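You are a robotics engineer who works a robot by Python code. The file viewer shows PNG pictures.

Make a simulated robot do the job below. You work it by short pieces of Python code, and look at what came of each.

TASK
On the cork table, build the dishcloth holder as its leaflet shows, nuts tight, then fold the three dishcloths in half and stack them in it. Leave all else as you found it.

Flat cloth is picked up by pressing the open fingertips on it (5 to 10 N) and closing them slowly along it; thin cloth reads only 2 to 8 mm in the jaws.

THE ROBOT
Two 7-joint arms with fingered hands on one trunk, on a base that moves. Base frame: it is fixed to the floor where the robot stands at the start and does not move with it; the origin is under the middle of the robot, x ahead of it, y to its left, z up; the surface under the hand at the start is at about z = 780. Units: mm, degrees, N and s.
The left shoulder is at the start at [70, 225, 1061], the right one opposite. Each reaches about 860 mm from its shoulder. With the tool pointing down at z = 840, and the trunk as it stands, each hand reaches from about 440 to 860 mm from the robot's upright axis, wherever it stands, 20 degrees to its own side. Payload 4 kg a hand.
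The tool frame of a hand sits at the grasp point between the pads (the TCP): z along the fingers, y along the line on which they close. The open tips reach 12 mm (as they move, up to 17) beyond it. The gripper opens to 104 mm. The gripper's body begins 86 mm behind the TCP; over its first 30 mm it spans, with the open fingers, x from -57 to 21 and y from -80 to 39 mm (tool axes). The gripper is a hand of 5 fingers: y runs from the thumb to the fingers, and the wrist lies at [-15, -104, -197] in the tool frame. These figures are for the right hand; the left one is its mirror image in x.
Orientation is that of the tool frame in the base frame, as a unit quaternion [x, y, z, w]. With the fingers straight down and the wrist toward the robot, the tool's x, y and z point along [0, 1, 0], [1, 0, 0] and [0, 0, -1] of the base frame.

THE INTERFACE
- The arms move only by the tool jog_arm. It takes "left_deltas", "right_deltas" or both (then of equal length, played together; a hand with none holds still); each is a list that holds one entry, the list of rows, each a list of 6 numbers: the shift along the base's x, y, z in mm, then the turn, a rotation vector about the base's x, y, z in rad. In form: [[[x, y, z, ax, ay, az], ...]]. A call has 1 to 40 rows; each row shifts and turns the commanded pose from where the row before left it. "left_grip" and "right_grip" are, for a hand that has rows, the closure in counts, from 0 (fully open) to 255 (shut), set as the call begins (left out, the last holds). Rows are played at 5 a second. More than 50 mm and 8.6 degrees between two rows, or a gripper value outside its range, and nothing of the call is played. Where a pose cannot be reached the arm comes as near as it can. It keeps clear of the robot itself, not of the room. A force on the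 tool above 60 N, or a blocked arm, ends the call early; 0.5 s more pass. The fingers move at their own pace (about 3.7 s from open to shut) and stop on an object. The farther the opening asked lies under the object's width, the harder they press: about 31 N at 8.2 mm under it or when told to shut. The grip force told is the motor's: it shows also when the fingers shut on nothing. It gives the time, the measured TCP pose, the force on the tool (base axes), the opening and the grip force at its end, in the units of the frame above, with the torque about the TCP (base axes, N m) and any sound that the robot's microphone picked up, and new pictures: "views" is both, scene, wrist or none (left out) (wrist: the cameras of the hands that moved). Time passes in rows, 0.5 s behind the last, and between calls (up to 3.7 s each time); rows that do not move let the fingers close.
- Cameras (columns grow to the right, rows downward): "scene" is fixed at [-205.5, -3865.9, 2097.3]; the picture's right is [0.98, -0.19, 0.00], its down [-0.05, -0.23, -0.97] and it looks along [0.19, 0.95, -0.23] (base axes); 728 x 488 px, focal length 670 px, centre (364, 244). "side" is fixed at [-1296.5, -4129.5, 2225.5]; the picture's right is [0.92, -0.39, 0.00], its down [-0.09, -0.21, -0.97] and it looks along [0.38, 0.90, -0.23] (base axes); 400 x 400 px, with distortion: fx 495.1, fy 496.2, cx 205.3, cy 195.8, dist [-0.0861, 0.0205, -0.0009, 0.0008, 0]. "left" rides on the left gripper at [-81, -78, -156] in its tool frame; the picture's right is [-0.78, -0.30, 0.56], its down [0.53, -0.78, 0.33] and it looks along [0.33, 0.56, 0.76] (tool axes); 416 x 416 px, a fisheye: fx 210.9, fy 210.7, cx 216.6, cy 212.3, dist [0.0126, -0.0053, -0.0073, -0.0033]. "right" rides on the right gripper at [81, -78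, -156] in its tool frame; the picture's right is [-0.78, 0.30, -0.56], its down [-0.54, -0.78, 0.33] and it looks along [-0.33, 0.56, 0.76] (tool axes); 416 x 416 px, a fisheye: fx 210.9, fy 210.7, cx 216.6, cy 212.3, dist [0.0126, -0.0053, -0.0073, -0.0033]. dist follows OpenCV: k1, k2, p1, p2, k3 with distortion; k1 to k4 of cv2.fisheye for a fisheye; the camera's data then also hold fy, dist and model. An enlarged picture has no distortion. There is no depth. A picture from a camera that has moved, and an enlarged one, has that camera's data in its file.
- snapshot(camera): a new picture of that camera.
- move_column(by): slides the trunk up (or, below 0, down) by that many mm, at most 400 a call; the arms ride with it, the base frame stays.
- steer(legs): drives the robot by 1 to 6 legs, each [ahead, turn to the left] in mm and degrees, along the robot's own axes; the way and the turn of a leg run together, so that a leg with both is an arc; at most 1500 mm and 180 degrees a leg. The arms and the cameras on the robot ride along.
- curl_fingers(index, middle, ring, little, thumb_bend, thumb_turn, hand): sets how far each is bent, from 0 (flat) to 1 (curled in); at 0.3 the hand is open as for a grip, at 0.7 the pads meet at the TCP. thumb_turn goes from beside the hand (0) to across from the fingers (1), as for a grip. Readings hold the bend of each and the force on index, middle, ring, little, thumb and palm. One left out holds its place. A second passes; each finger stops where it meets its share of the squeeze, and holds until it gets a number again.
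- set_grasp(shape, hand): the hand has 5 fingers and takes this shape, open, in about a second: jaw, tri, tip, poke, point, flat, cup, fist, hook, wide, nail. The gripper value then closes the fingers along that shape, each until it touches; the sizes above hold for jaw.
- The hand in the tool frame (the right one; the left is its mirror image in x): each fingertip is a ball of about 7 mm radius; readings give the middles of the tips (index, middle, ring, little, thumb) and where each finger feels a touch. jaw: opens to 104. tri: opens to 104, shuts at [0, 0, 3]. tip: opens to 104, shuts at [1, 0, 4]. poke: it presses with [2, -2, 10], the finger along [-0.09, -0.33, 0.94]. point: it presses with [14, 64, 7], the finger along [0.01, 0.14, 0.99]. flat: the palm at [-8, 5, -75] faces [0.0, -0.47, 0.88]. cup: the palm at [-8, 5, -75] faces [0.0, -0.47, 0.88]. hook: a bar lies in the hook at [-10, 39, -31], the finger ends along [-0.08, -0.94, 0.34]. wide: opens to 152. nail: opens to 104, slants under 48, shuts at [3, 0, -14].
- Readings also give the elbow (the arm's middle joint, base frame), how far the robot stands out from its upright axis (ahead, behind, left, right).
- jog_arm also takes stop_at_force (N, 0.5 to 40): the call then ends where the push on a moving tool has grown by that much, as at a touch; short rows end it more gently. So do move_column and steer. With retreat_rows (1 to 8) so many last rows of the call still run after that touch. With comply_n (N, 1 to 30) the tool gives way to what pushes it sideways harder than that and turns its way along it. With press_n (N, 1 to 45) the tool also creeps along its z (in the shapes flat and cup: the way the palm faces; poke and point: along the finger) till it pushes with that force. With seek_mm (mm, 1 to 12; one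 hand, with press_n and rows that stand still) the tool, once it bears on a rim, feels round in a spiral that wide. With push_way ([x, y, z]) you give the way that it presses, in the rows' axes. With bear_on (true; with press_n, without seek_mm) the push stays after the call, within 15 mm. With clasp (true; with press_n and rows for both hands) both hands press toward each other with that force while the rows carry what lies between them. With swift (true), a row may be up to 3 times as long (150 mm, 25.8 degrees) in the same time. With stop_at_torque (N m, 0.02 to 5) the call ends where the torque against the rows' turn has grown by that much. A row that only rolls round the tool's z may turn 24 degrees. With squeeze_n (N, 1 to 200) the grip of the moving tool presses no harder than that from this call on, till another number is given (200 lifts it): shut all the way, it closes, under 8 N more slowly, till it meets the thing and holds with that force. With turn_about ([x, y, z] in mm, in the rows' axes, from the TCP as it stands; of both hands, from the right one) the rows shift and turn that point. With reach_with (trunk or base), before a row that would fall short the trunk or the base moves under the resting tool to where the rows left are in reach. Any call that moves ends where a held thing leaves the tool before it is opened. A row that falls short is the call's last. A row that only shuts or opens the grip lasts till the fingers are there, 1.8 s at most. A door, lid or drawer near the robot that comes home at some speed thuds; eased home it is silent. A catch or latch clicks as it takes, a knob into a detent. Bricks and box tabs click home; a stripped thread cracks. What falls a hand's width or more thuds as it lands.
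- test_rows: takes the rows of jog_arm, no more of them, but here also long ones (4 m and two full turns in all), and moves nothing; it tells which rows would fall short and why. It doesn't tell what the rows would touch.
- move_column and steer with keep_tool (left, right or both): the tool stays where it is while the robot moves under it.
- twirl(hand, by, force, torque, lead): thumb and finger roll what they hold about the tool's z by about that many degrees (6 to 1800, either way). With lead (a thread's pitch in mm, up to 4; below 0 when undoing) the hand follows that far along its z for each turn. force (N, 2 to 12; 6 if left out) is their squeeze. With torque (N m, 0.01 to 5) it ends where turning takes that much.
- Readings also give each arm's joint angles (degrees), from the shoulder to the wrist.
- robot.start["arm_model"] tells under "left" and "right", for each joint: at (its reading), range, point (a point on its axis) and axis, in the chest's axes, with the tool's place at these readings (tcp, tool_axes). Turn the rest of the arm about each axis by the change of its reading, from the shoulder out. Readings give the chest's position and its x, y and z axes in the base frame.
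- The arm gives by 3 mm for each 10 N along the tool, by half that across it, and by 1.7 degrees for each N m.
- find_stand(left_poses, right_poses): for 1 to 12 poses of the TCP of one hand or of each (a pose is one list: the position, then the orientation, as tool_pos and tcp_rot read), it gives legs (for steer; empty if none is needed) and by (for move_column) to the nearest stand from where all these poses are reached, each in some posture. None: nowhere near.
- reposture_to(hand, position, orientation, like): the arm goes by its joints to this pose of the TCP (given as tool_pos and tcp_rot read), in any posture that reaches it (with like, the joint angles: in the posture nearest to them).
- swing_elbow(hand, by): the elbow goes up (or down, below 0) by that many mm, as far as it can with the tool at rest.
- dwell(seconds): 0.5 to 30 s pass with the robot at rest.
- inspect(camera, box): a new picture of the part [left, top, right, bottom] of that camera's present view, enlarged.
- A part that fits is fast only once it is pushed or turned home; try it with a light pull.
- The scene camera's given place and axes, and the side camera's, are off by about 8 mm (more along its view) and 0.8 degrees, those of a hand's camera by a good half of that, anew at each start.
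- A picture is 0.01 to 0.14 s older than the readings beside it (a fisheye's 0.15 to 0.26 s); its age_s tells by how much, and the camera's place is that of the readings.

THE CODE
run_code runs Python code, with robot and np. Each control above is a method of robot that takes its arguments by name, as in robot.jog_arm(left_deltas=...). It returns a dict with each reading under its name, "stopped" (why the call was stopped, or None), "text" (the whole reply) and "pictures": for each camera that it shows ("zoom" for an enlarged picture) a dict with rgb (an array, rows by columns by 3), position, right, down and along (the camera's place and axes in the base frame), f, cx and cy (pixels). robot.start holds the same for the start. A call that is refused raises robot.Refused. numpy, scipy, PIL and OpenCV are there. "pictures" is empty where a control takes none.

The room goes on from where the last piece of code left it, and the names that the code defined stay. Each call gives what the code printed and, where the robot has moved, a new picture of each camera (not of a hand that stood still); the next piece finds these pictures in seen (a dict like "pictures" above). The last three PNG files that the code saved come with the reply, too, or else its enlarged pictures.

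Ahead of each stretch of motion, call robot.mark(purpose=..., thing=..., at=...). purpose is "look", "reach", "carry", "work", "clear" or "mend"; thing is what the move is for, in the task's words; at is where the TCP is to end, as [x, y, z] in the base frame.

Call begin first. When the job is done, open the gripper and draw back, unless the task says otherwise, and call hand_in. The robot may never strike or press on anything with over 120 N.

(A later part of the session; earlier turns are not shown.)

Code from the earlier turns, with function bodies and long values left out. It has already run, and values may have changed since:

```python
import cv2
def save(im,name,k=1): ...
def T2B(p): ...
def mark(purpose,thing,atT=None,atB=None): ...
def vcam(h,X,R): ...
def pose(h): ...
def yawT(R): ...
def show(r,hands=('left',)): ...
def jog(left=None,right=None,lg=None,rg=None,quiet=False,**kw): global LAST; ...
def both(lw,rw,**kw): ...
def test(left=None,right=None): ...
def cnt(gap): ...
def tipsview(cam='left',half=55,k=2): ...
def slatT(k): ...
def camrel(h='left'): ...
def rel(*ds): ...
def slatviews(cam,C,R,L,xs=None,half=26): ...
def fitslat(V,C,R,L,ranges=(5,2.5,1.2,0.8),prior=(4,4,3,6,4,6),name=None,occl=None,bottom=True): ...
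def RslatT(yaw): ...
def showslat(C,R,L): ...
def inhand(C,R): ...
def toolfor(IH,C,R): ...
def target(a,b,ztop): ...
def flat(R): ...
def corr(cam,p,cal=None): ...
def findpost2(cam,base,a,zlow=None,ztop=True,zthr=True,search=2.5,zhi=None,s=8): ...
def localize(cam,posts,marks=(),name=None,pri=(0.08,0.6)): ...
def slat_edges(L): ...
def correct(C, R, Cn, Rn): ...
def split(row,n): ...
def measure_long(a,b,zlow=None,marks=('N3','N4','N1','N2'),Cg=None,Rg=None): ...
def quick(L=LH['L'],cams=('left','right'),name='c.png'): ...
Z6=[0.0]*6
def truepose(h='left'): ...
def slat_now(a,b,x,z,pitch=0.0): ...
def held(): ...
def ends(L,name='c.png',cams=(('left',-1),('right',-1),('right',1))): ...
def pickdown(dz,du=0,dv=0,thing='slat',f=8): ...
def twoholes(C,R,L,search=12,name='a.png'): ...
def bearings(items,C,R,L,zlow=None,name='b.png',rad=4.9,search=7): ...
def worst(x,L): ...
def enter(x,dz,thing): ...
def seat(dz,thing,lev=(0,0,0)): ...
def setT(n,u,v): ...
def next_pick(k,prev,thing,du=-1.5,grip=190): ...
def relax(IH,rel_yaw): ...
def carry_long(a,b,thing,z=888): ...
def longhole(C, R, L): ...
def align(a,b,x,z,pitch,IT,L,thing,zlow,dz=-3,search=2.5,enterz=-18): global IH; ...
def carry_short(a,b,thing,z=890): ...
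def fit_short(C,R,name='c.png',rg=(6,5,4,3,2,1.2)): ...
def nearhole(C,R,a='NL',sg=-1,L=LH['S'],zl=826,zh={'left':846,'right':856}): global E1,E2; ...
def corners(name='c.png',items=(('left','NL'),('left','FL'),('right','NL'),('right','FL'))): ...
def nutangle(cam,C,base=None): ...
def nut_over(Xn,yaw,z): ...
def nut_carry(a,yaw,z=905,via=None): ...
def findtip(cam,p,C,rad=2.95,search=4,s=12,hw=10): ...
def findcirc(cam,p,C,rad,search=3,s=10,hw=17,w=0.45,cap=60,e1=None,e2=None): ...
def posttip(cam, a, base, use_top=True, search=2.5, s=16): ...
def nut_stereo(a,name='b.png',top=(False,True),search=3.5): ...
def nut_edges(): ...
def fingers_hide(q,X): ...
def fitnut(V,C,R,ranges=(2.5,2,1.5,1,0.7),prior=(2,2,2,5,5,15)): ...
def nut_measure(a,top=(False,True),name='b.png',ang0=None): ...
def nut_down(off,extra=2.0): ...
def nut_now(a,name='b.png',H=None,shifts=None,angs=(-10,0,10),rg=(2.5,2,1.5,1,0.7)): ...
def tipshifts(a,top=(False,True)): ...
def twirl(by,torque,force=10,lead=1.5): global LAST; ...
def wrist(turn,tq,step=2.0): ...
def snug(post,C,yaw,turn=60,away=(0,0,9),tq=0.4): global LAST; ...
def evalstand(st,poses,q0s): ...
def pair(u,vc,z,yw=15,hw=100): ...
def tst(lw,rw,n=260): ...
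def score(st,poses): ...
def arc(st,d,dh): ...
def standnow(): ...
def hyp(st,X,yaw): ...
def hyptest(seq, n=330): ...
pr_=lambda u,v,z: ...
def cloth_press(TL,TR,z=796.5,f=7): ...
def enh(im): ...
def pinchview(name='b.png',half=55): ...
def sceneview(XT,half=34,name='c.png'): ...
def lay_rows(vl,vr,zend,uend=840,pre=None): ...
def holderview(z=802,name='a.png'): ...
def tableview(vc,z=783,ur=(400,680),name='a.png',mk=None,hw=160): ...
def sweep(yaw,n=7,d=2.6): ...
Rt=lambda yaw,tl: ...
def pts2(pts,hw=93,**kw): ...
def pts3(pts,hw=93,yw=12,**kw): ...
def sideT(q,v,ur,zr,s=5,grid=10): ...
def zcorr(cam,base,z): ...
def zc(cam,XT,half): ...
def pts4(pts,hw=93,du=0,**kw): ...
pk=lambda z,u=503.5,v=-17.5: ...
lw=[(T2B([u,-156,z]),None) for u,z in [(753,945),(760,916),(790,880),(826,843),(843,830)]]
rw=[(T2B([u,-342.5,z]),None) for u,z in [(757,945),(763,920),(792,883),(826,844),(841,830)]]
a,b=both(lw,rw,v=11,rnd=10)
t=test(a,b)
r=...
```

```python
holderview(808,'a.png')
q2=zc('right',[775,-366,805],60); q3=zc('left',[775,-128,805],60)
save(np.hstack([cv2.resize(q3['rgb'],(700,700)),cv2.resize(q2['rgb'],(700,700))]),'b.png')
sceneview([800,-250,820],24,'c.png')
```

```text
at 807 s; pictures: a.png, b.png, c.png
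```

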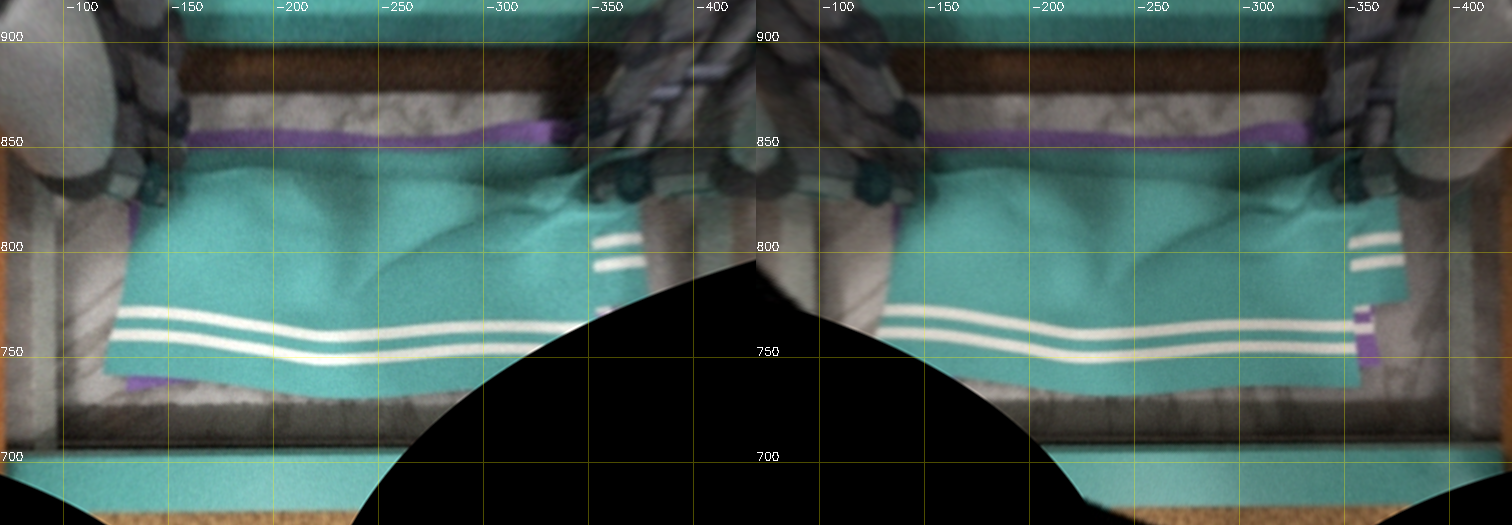

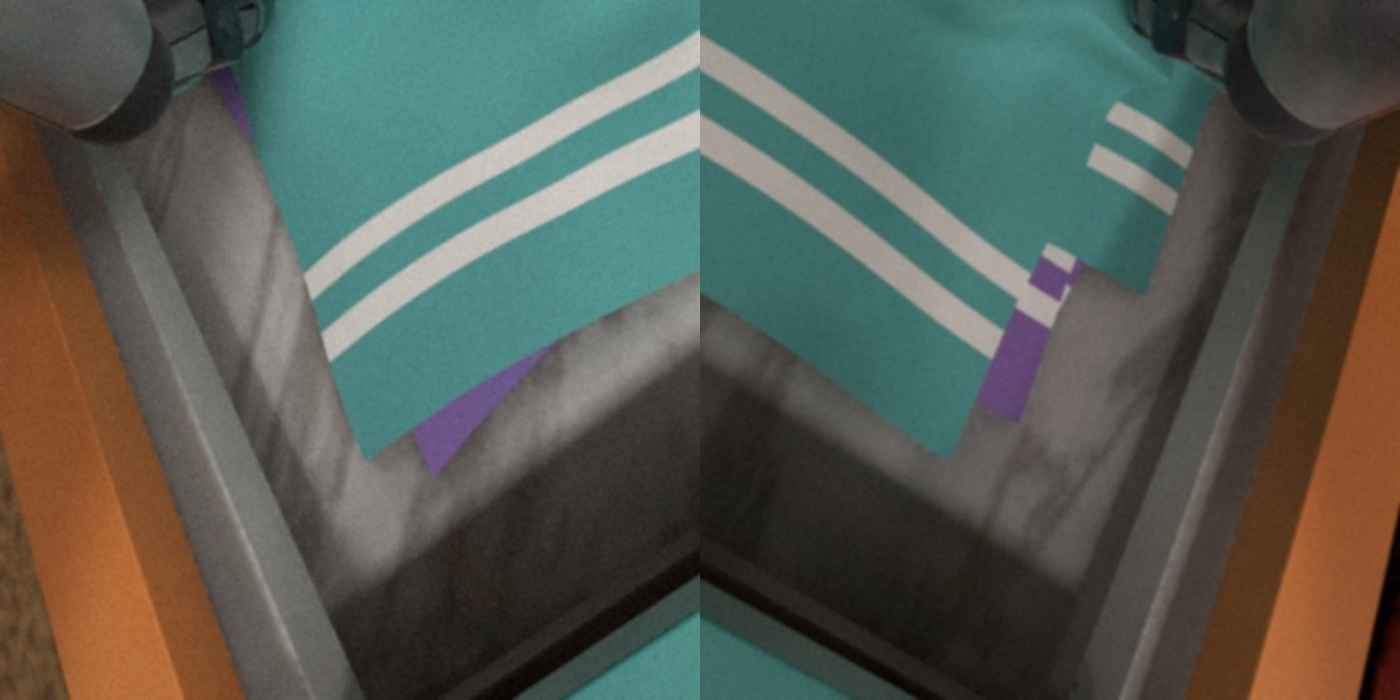

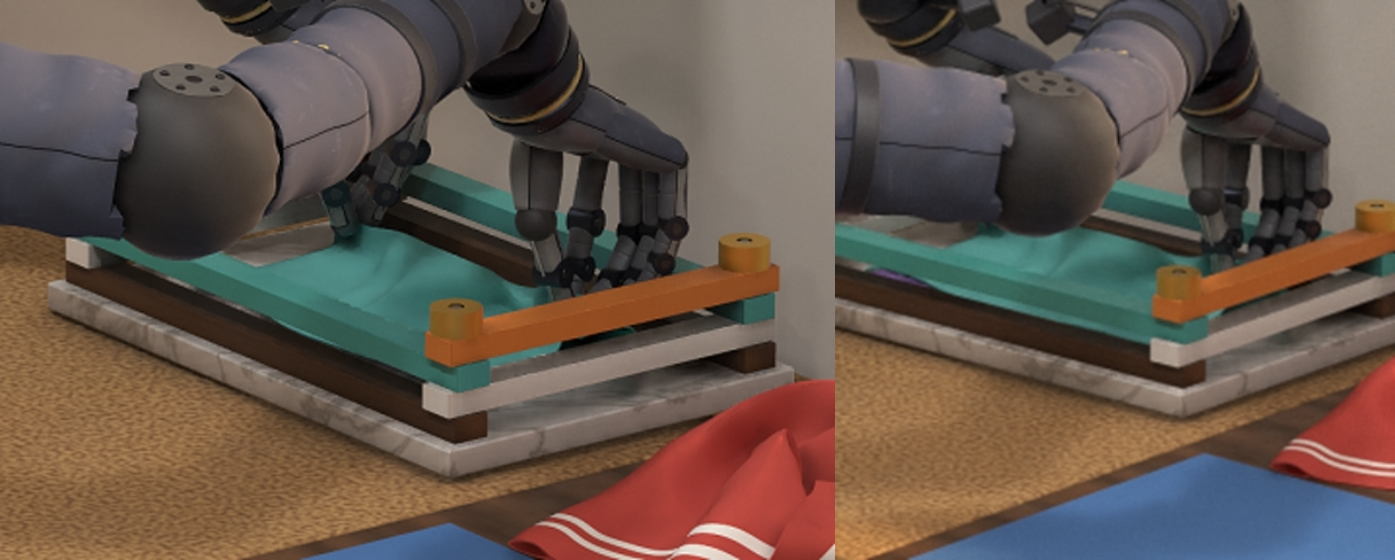

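```python
mark('mend','teal dishcloth',[745,-156,950])
lw=[(T2B([u,-156,z]),None) for u,z in [(828,850),(795,897),(760,945),(746,958),(745,945),(747,915),(752,900)]]
rw=[(T2B([u,-342.5,z]),None) for u,z in [(826,850),(795,897),(764,945),(752,955),(751,940),(751,908),(753,888)]]
a,b=both(lw,rw,v=13,rnd=8); print(len(a)); t=test(a,b)
if t['text'].startswith('every'): r=jog(a,b)
```

```text
19
every row is in reach
left fingertips at the last pose, as now bent (base frame): [[746.0, 145.0, 900.0], [745.0, 160.0, 900.0], [749.0, 178.0, 901.0], [748.0, 194.0, 913.0], [734.0, 147.0, 898.0]]
right fingertips at the last pose, as now bent (base frame): [[822.0, -19.0, 886.0], [831.0, -33.0, 886.0], [843.0, -43.0, 887.0], [853.0, -54.0, 900.0], [813.0, -31.0, 886.0]]
t 811.4 stopped None []
left T [ 752.4 -155.2  900.5] yaw -14.09 zax [ 0.039  0.002 -0.999] F [0.2 0.1 1. ] gap 0.0 gf 23.7 ff [0.1, 0.0, 0.0, 0.1, 0.0, 0.1]
   tips [[-4.6, -7.6, 0.0], [9.2, -7.3, 0.1], [27.2, -0.9, 0.0], [42.8, 1.5, -12.8], [-0.1, -20.0, 1.5]] q [97.0, 6.0, -94.0, 79.0, 63.0, -69.0, 65.0] elb [ 532.  173. 1101.] chestz 1059.5
right T [ 753.5 -342.4  888.3] yaw 11.88 zax [ 0.027  0.002 -1.   ] F [ 0.3 -0.2  1.4] gap 0.0 gf 24.3 ff [0.1, 0.1, 0.1, 0.1, 0.0, 0.0]
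   tips [[4.7, -3.1, 2.6], [-11.0, -3.4, 1.9], [-27.0, 0.0, 0.4], [-42.3, 2.3, -11.6], [0.4, -17.0, 2.7]] q [81.0, 57.0, -74.0, 98.0, -112.0, 65.0, -150.0] elb [ 400. -559. 1035.] chestz 1059.5
at 811 s; pictures: scene, right, left, side
```

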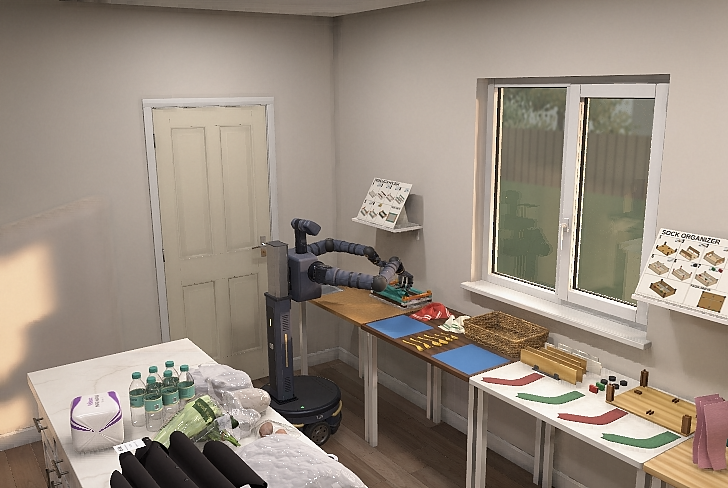

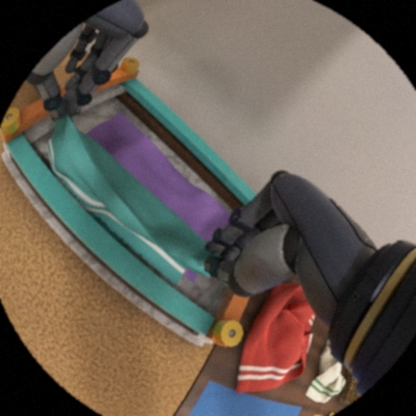

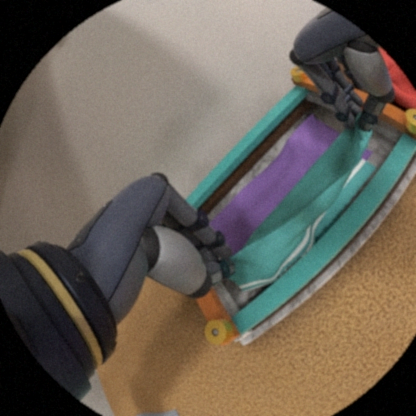

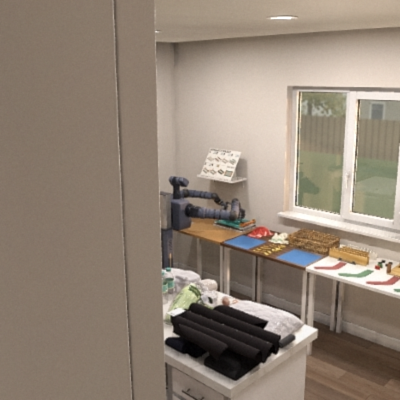

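```python
holderview(802,'a.png')
q2=zc('right',[745,-366,810],60); q3=zc('left',[745,-128,810],60)
save(np.hstack([cv2.resize(q3['rgb'],(700,700)),cv2.resize(q2['rgb'],(700,700))]),'b.png')
sceneview([760,-280,840],22,'c.png')
```

```text
at 811 s; pictures: a.png, b.png, c.png
```

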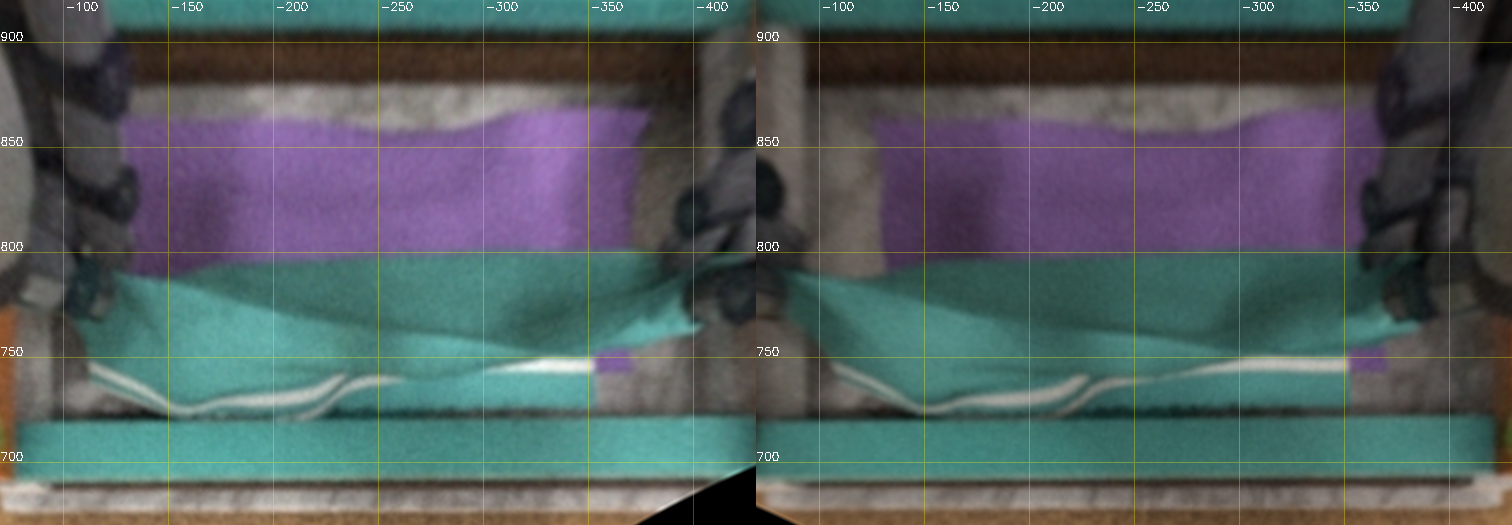

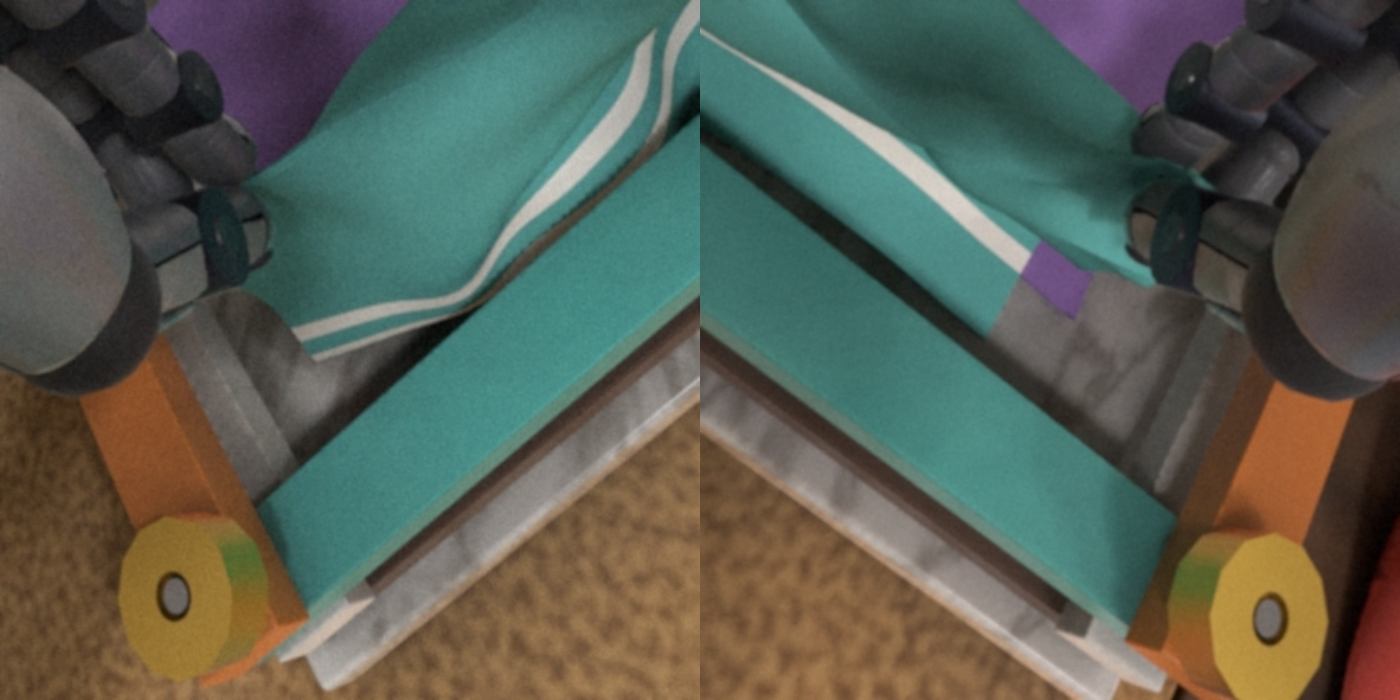

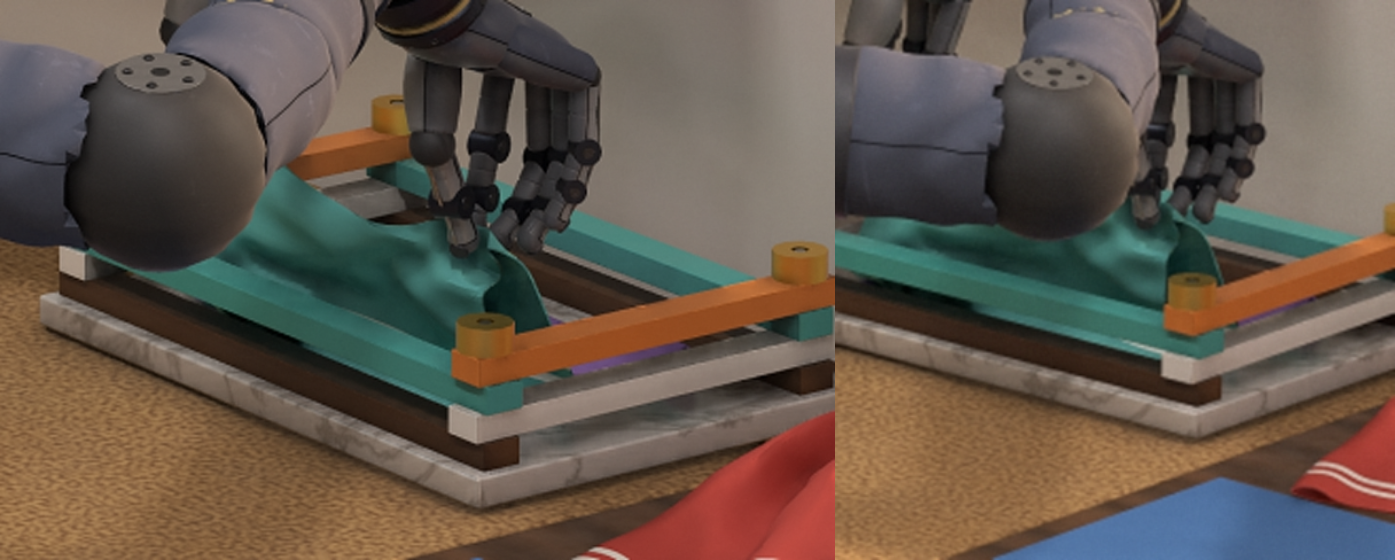

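```python
mark('mend','teal dishcloth',[665,-158,968])
lw=[(T2B([u,-158,z]),None) for u,z in [(750,950),(738,992),(680,995),(665,968)]]
rw=[(T2B([u,-341,z]),None) for u,z in [(750,945),(738,985),(678,980),(662,938)]]
a,b=both(lw,rw,v=17,rnd=15); print(len(a)); t=test(a,b)
if t['text'].startswith('every'): r=jog(a,b)
if not r['stopped']:
    lw=[(T2B([u,-158,z]),None) for u,z in [(715,972),(750,966),(755,943)]]
    rw=[(T2B([u,-339,z]),None) for u,z in [(700,930),(732,918),(750,906)]]
    mark('carry','teal dishcloth',[755,-158,943])
    a,b=both(lw,rw,v=12,rnd=10); r=jog(a,b)
```

```text
14
every row is in reach
left fingertips at the last pose, as now bent (base frame): [[667.0, 108.0, 967.0], [666.0, 123.0, 968.0], [670.0, 141.0, 968.0], [669.0, 157.0, 980.0], [655.0, 110.0, 965.0]]
right fingertips at the last pose, as now bent (base frame): [[737.0, -53.0, 936.0], [746.0, -67.0, 936.0], [758.0, -77.0, 937.0], [768.0, -89.0, 950.0], [728.0, -65.0, 935.0]]
t 814.7 stopped None []
left T [ 664.9 -158.2  967.8] yaw -14.0 zax [ 0.039  0.002 -0.999] F [0.2 1.5 0.8] gap 0.0 gf 23.8 ff [0.1, 0.0, 0.1, 0.0, 0.0, 0.0]
   tips [[-4.6, -7.6, 0.0], [9.2, -7.3, 0.1], [27.2, -0.9, 0.0], [42.8, 1.5, -12.8], [-0.1, -20.0, 1.5]] q [106.0, 9.0, -90.0, 95.0, 68.0, -81.0, 75.0] elb [ 520.  190. 1148.] chestz 1058.6
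right T [ 661.8 -341.5  937.8] yaw 11.82 zax [ 0.029  0.003 -1.   ] F [-0.6  0.2  1. ] gap 0.0 gf 23.5 ff [0.0, 0.0, 0.1, 0.1, 0.1, 0.0]
   tips [[4.7, -3.1, 2.6], [-11.0, -3.4, 1.9], [-27.0, 0.0, 0.4], [-42.3, 2.3, -11.6], [0.4, -17.0, 2.7]] q [86.0, 68.0, -71.0, 117.0, -108.0, 73.0, -142.0] elb [ 346. -592. 1056.] chestz 1058.6
t 817.5 stopped None []
left T [ 755.3 -158.7  942.9] yaw -14.0 zax [ 0.039  0.002 -0.999] F [0.1 0.1 1.7] gap 0.0 gf 24.4 ff [0.0, 0.0, 0.0, 0.0, 0.0, 0.0]
   tips [[-4.6, -7.6, 0.0], [9.2, -7.3, 0.1], [27.2, -0.9, 0.0], [42.8, 1.5, -12.8], [-0.1, -20.0, 1.5]] q [101.0, 5.0, -91.0, 76.0, 66.0, -72.0, 61.0] elb [ 529.  166. 1120.] chestz 1058.8
right T [ 750.  -338.4  905.4] yaw 11.88 zax [ 0.027  0.002 -1.   ] F [ 0.4 -0.7  0.2] gap 0.0 gf 24.4 ff [0.1, 0.1, 0.0, 0.0, 0.0, 0.0]
   tips [[4.7, -3.1, 2.6], [-11.0, -3.4, 1.9], [-27.0, 0.0, 0.4], [-42.3, 2.3, -11.6], [0.4, -17.0, 2.7]] q [83.0, 57.0, -73.0, 98.0, -111.0, 68.0, -149.0] elb [ 402. -558. 1041.] chestz 1058.8
at 818 s; pictures: scene, right, left, side
```

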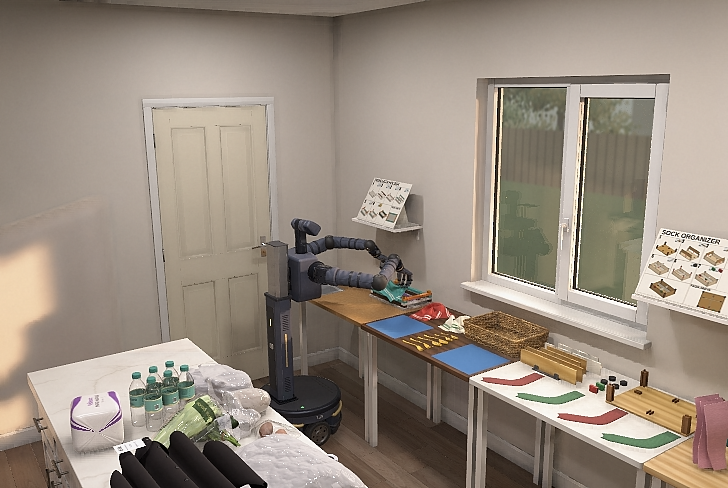

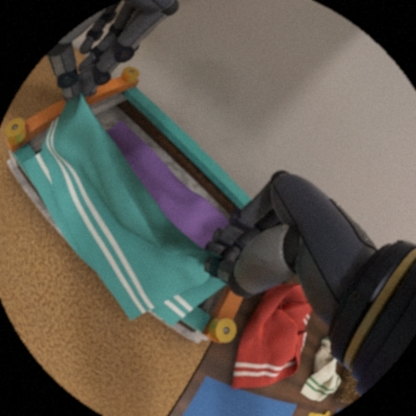

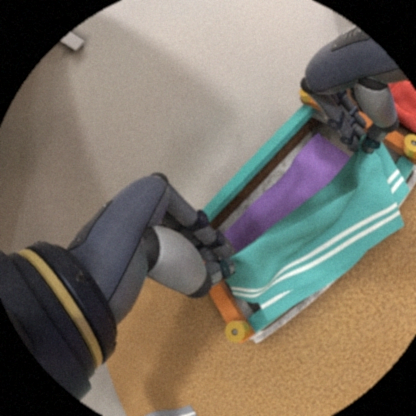

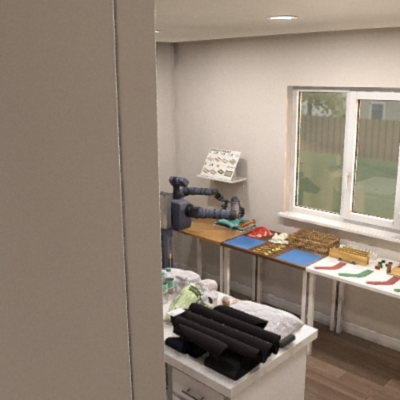

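```python
holderview(830,'a.png')
q2=zc('right',[720,-350,835],70); q3=zc('left',[720,-140,825],70)
save(np.hstack([cv2.resize(q3['rgb'],(700,700)),cv2.resize(q2['rgb'],(700,700))]),'b.png')
sceneview([740,-260,850],24,'c.png')
```

```text
at 818 s; pictures: a.png, b.png, c.png
```

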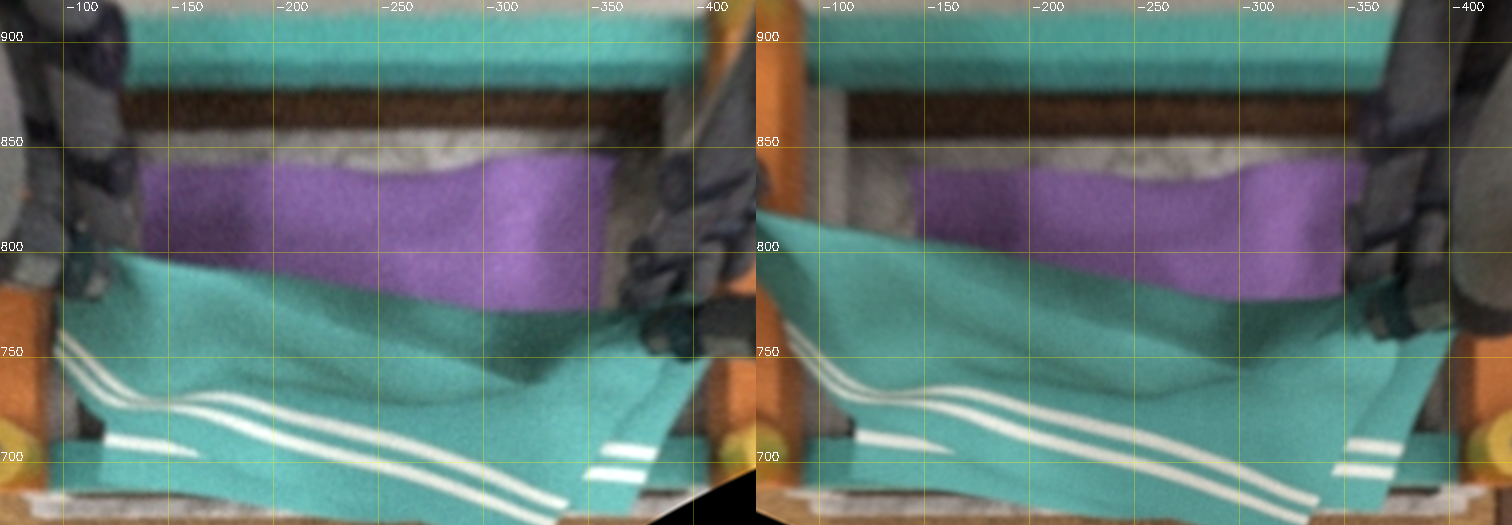

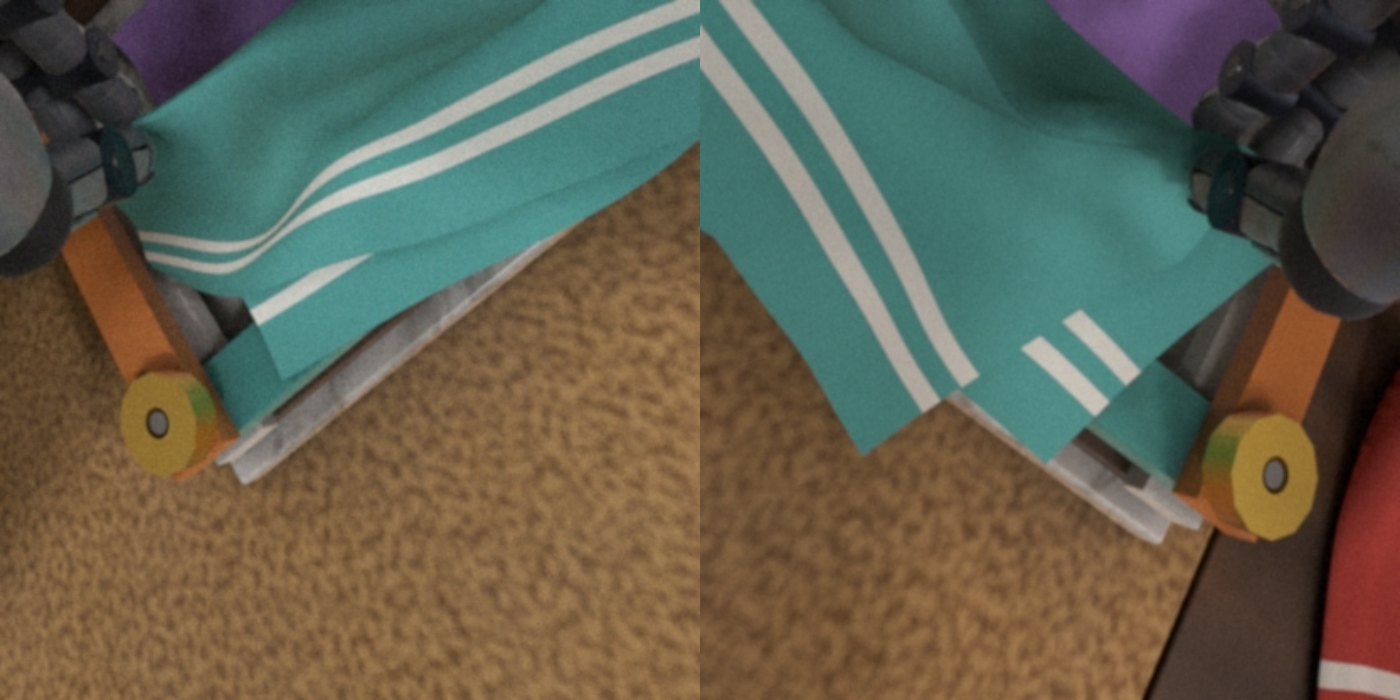

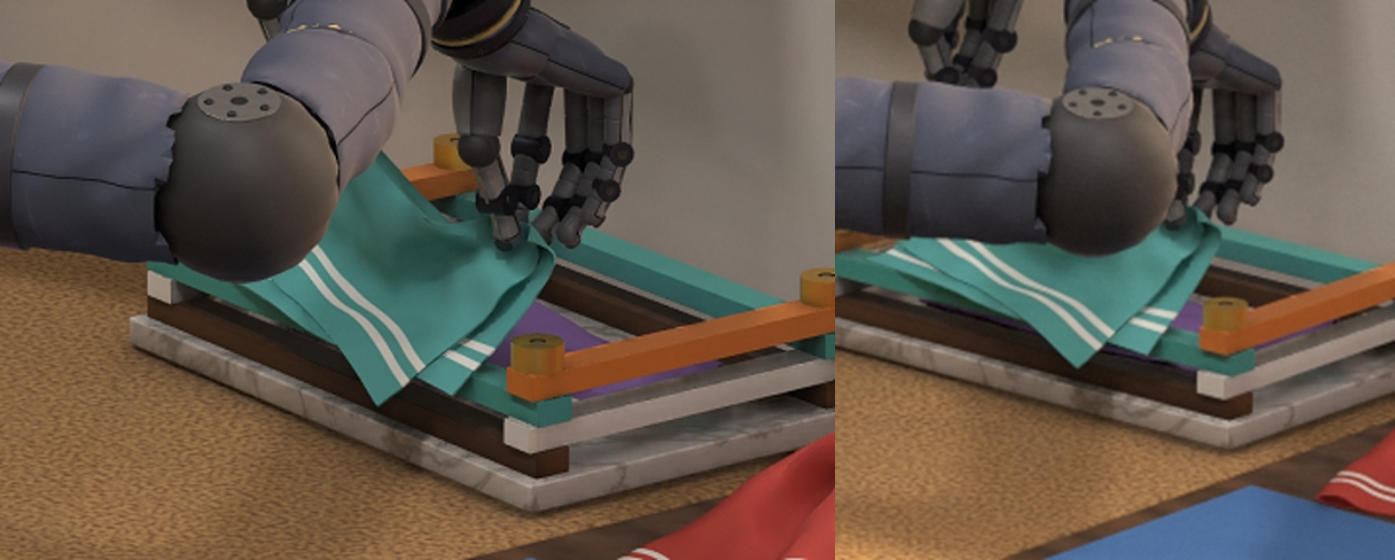

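```python
mark('carry','teal dishcloth',[843,-156,830])
Lp=[(775,932),(797,921),(817,910),(833,900),(841,885),(843,865),(843,845),(843,830)]
Rp=[(768,892),(787,878),(805,866),(820,855),(831,846),(838,838),(841,833),(841,830)]
vl=[-158,-158,-158,-158,-157,-156,-156,-156]; vr=[-338,-338,-338,-338,-339,-341,-342,-342.5]
def sub(P,V,h,k=2):
    X=[pose(h)[0]]+[T2B([u,v,z]) for (u,z),v in zip(P,V)]
    return [list(map(float,np.r_[(X[i+1]-X[i])/k,0,0,0])) for i in range(len(P)) for j in range(k)]
a=sub(Lp,vl,'left'); b=sub(Rp,vr,'right'); t=test(a,b)
if t['text'].startswith('every'): r=jog(a,b)
```

```text
every row is in reach
left fingertips at the last pose, as now bent (base frame): [[829.0, 180.0, 830.0], [828.0, 195.0, 830.0], [832.0, 213.0, 830.0], [831.0, 229.0, 843.0], [817.0, 182.0, 827.0]]
right fingertips at the last pose, as now bent (base frame): [[903.0, 16.0, 828.0], [911.0, 1.0, 828.0], [923.0, -9.0, 830.0], [933.0, -20.0, 843.0], [894.0, 3.0, 828.0]]
t 821.3 stopped None []
left T [ 842.7 -155.2  829.7] yaw -14.09 zax [ 0.042  0.001 -0.999] F [-0.2  1.2  0.4] gap 0.0 gf 24.0 ff [0.0, 0.1, 0.1, 0.0, 0.0, 0.0]
   tips [[-4.5, -6.2, 0.3], [9.2, -7.3, 0.1], [27.2, -0.9, 0.0], [42.8, 1.5, -12.8], [-0.1, -20.0, 1.5]] q [88.0, -4.0, -95.0, 49.0, 63.0, -56.0, 48.0] elb [ 532.  117. 1048.] chestz 1058.6
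right T [ 840.9 -343.1  830.1] yaw 11.88 zax [ 0.027  0.002 -1.   ] F [ 0.5 -0.4 -0.1] gap 0.0 gf 24.6 ff [0.0, 0.0, 0.0, 0.1, 0.0, 0.1]
   tips [[4.7, -3.1, 2.6], [-11.0, -3.4, 1.9], [-27.0, 0.0, 0.4], [-42.3, 2.3, -11.6], [0.4, -17.0, 2.7]] q [79.0, 44.0, -77.0, 73.0, -111.0, 56.0, -160.0] elb [ 453. -507. 1015.] chestz 1058.6
at 821 s; pictures: scene, right, left, side
```

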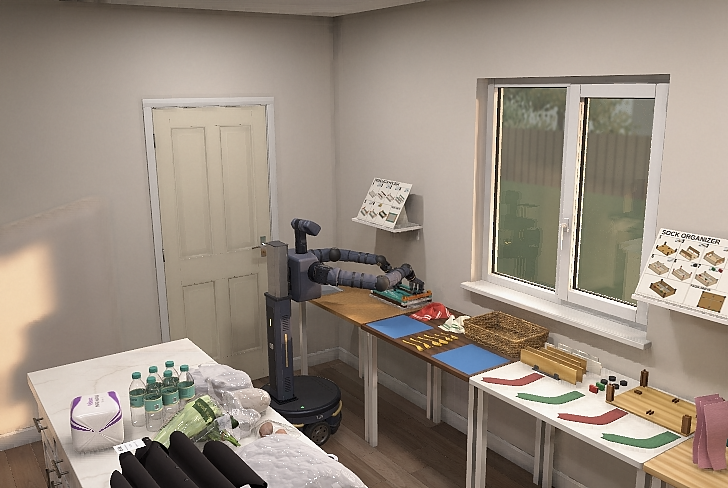

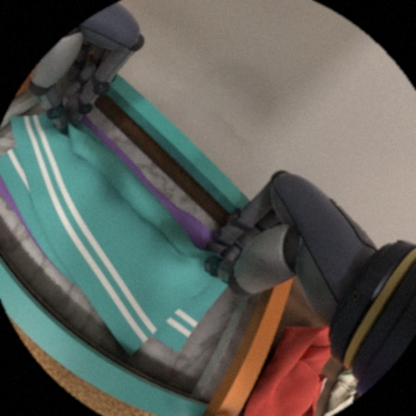

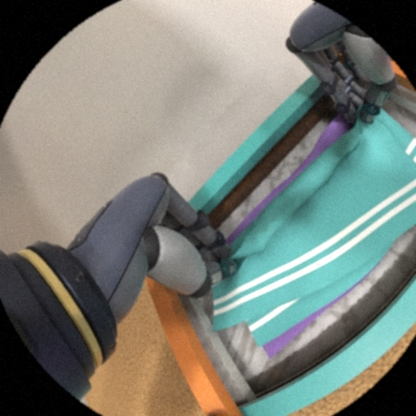

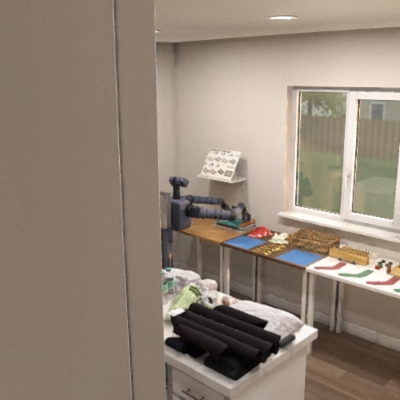

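```python
holderview(808,'a.png')
q2=zc('right',[765,-360,805],65); q3=zc('left',[765,-135,805],65)
save(np.hstack([cv2.resize(q3['rgb'],(700,700)),cv2.resize(q2['rgb'],(700,700))]),'b.png')
sceneview([790,-250,820],24,'c.png')
```

```text
at 821 s; pictures: a.png, b.png, c.png
```

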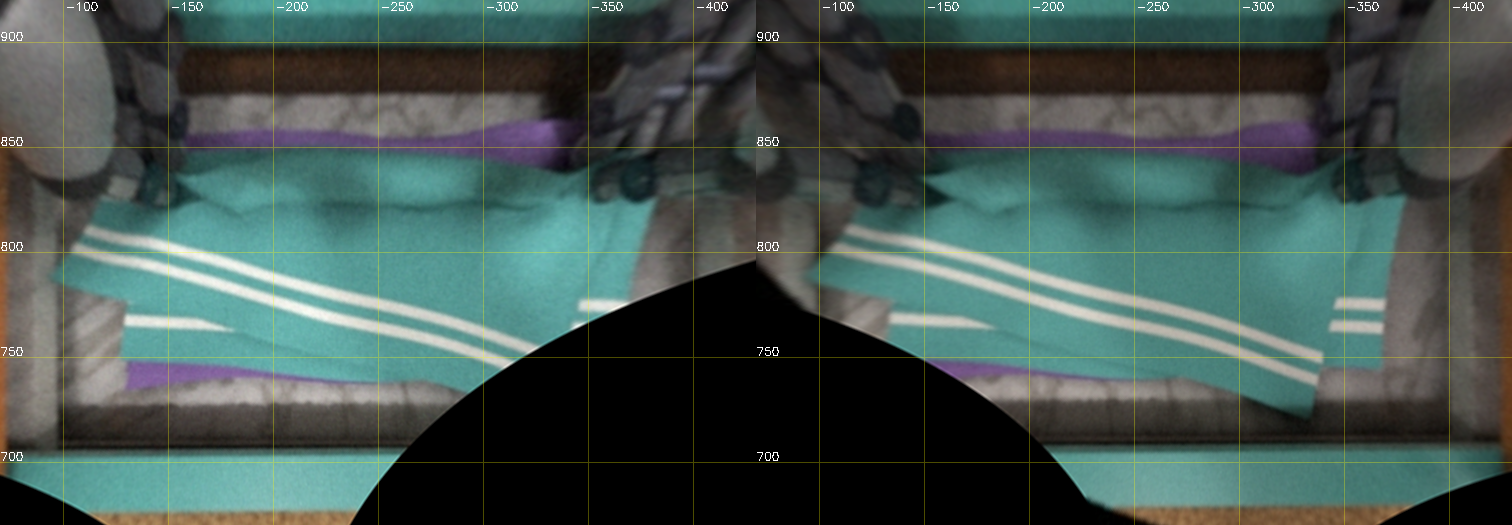

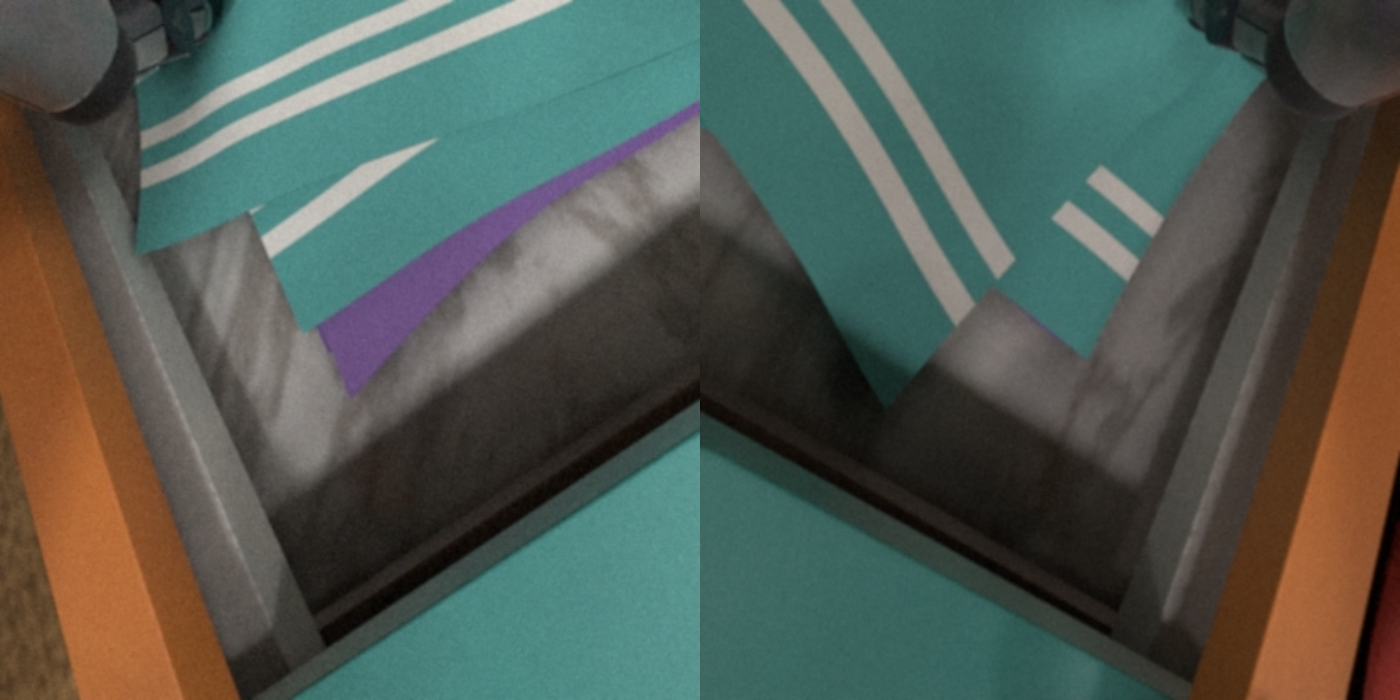

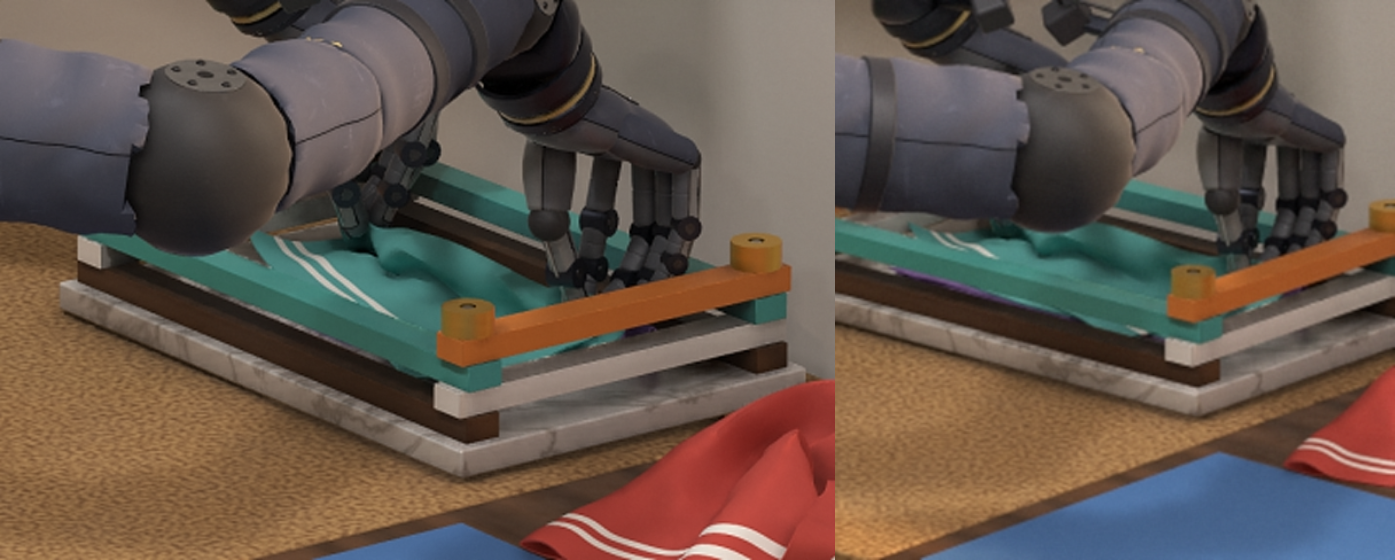

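```python
mark('clear','teal dishcloth',[800,-156,880])
r=jog(rel((-2,0,0),(-3,0,1),(-3,0,2),(-1,0,4)),rel((-2,0,0),(-3,0,1),(-3,0,2),(-1,0,4)),lg=cnt(20),rg=cnt(20))
a,b=pts4([(830,-249,862),(815,-249,882),(790,-249,890)],hw=95,du=0,v=14,rnd=10)
r=jog(a,b)
```

```text
t 822.7 stopped None []
left T [ 833.5 -155.   837.1] yaw -14.0 zax [ 0.039  0.002 -0.999] F [0.4 0.8 0.3] gap 18.8 gf 0.0 ff [0.0, 0.0, 0.0, 0.1, 0.1, 0.0]
   tips [[-6.6, 16.9, 3.7], [11.2, 16.8, 4.0], [27.3, 17.7, 0.1], [43.3, 19.7, -12.4], [-0.7, -18.2, 3.2]] q [88.0, -2.0, -92.0, 53.0, 60.0, -59.0, 50.0] elb [ 533.  127. 1046.] chestz 1058.5
right T [ 832.  -343.1  837. ] yaw 11.98 zax [ 0.029  0.003 -1.   ] F [ 0.5 -0.   1. ] gap 19.6 gf 0.0 ff [0.0, 0.0, 0.0, 0.0, 0.1, 0.0]
   tips [[5.9, 17.1, 3.5], [-11.0, 16.7, 3.6], [-28.3, 17.1, 0.3], [-43.0, 19.0, -11.9], [-0.4, -19.8, 3.3]] q [79.0, 46.0, -77.0, 76.0, -112.0, 57.0, -159.0] elb [ 448. -514. 1017.] chestz 1058.5
t 824.7 stopped None []
left T [ 790.6 -154.4  889.7] yaw -14.0 zax [ 0.042  0.001 -0.999] F [0.2 0.4 0.3] gap 18.8 gf 0.1 ff [0.1, 0.1, 0.1, 0.1, 0.0, 0.1]
   tips [[-6.6, 16.9, 3.7], [11.2, 16.8, 4.0], [27.3, 17.7, 0.1], [43.3, 19.7, -12.4], [-0.7, -18.2, 3.2]] q [93.0, 3.0, -90.0, 68.0, 60.0, -68.0, 57.0] elb [ 535.  157. 1074.] chestz 1058.5
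right T [ 789.7 -343.6  890.4] yaw 11.98 zax [ 0.029  0.003 -1.   ] F [-0.3 -0.2  0.6] gap 19.6 gf 0.0 ff [0.1, 0.1, 0.0, 0.1, 0.0, 0.1]
   tips [[5.9, 17.1, 3.5], [-11.0, 16.7, 3.6], [-28.3, 17.1, 0.3], [-43.0, 19.0, -11.9], [-0.4, -19.8, 3.3]] q [83.0, 52.0, -75.0, 88.0, -111.0, 64.0, -154.0] elb [ 424. -540. 1038.] chestz 1058.5
at 825 s; pictures: scene, right, left, side
```

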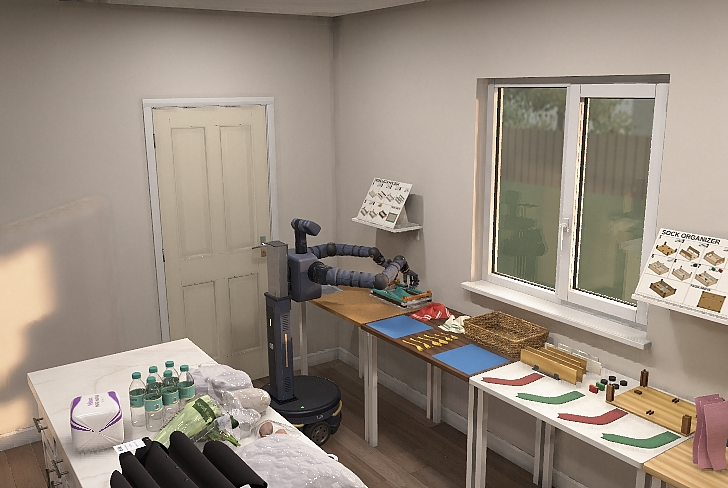

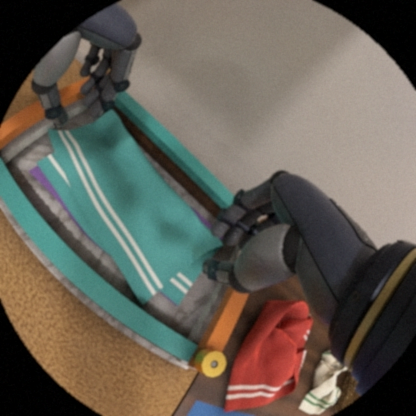

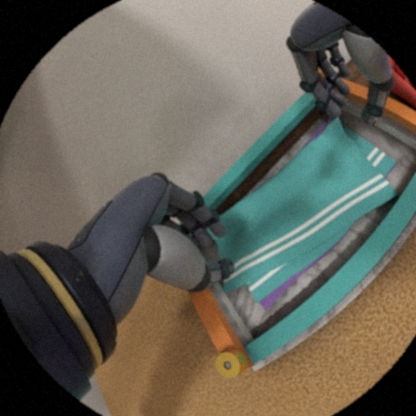

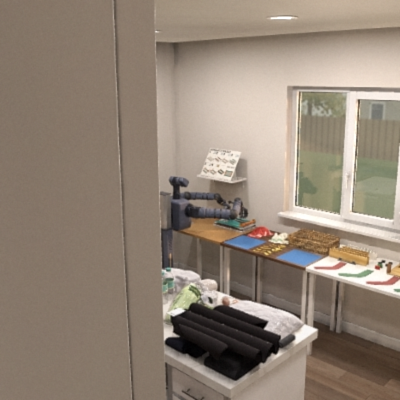

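```python
holderview(808,'a.png')
sceneview([790,-250,820],24,'c.png')
```

```text
at 825 s; pictures: a.png, c.png
```

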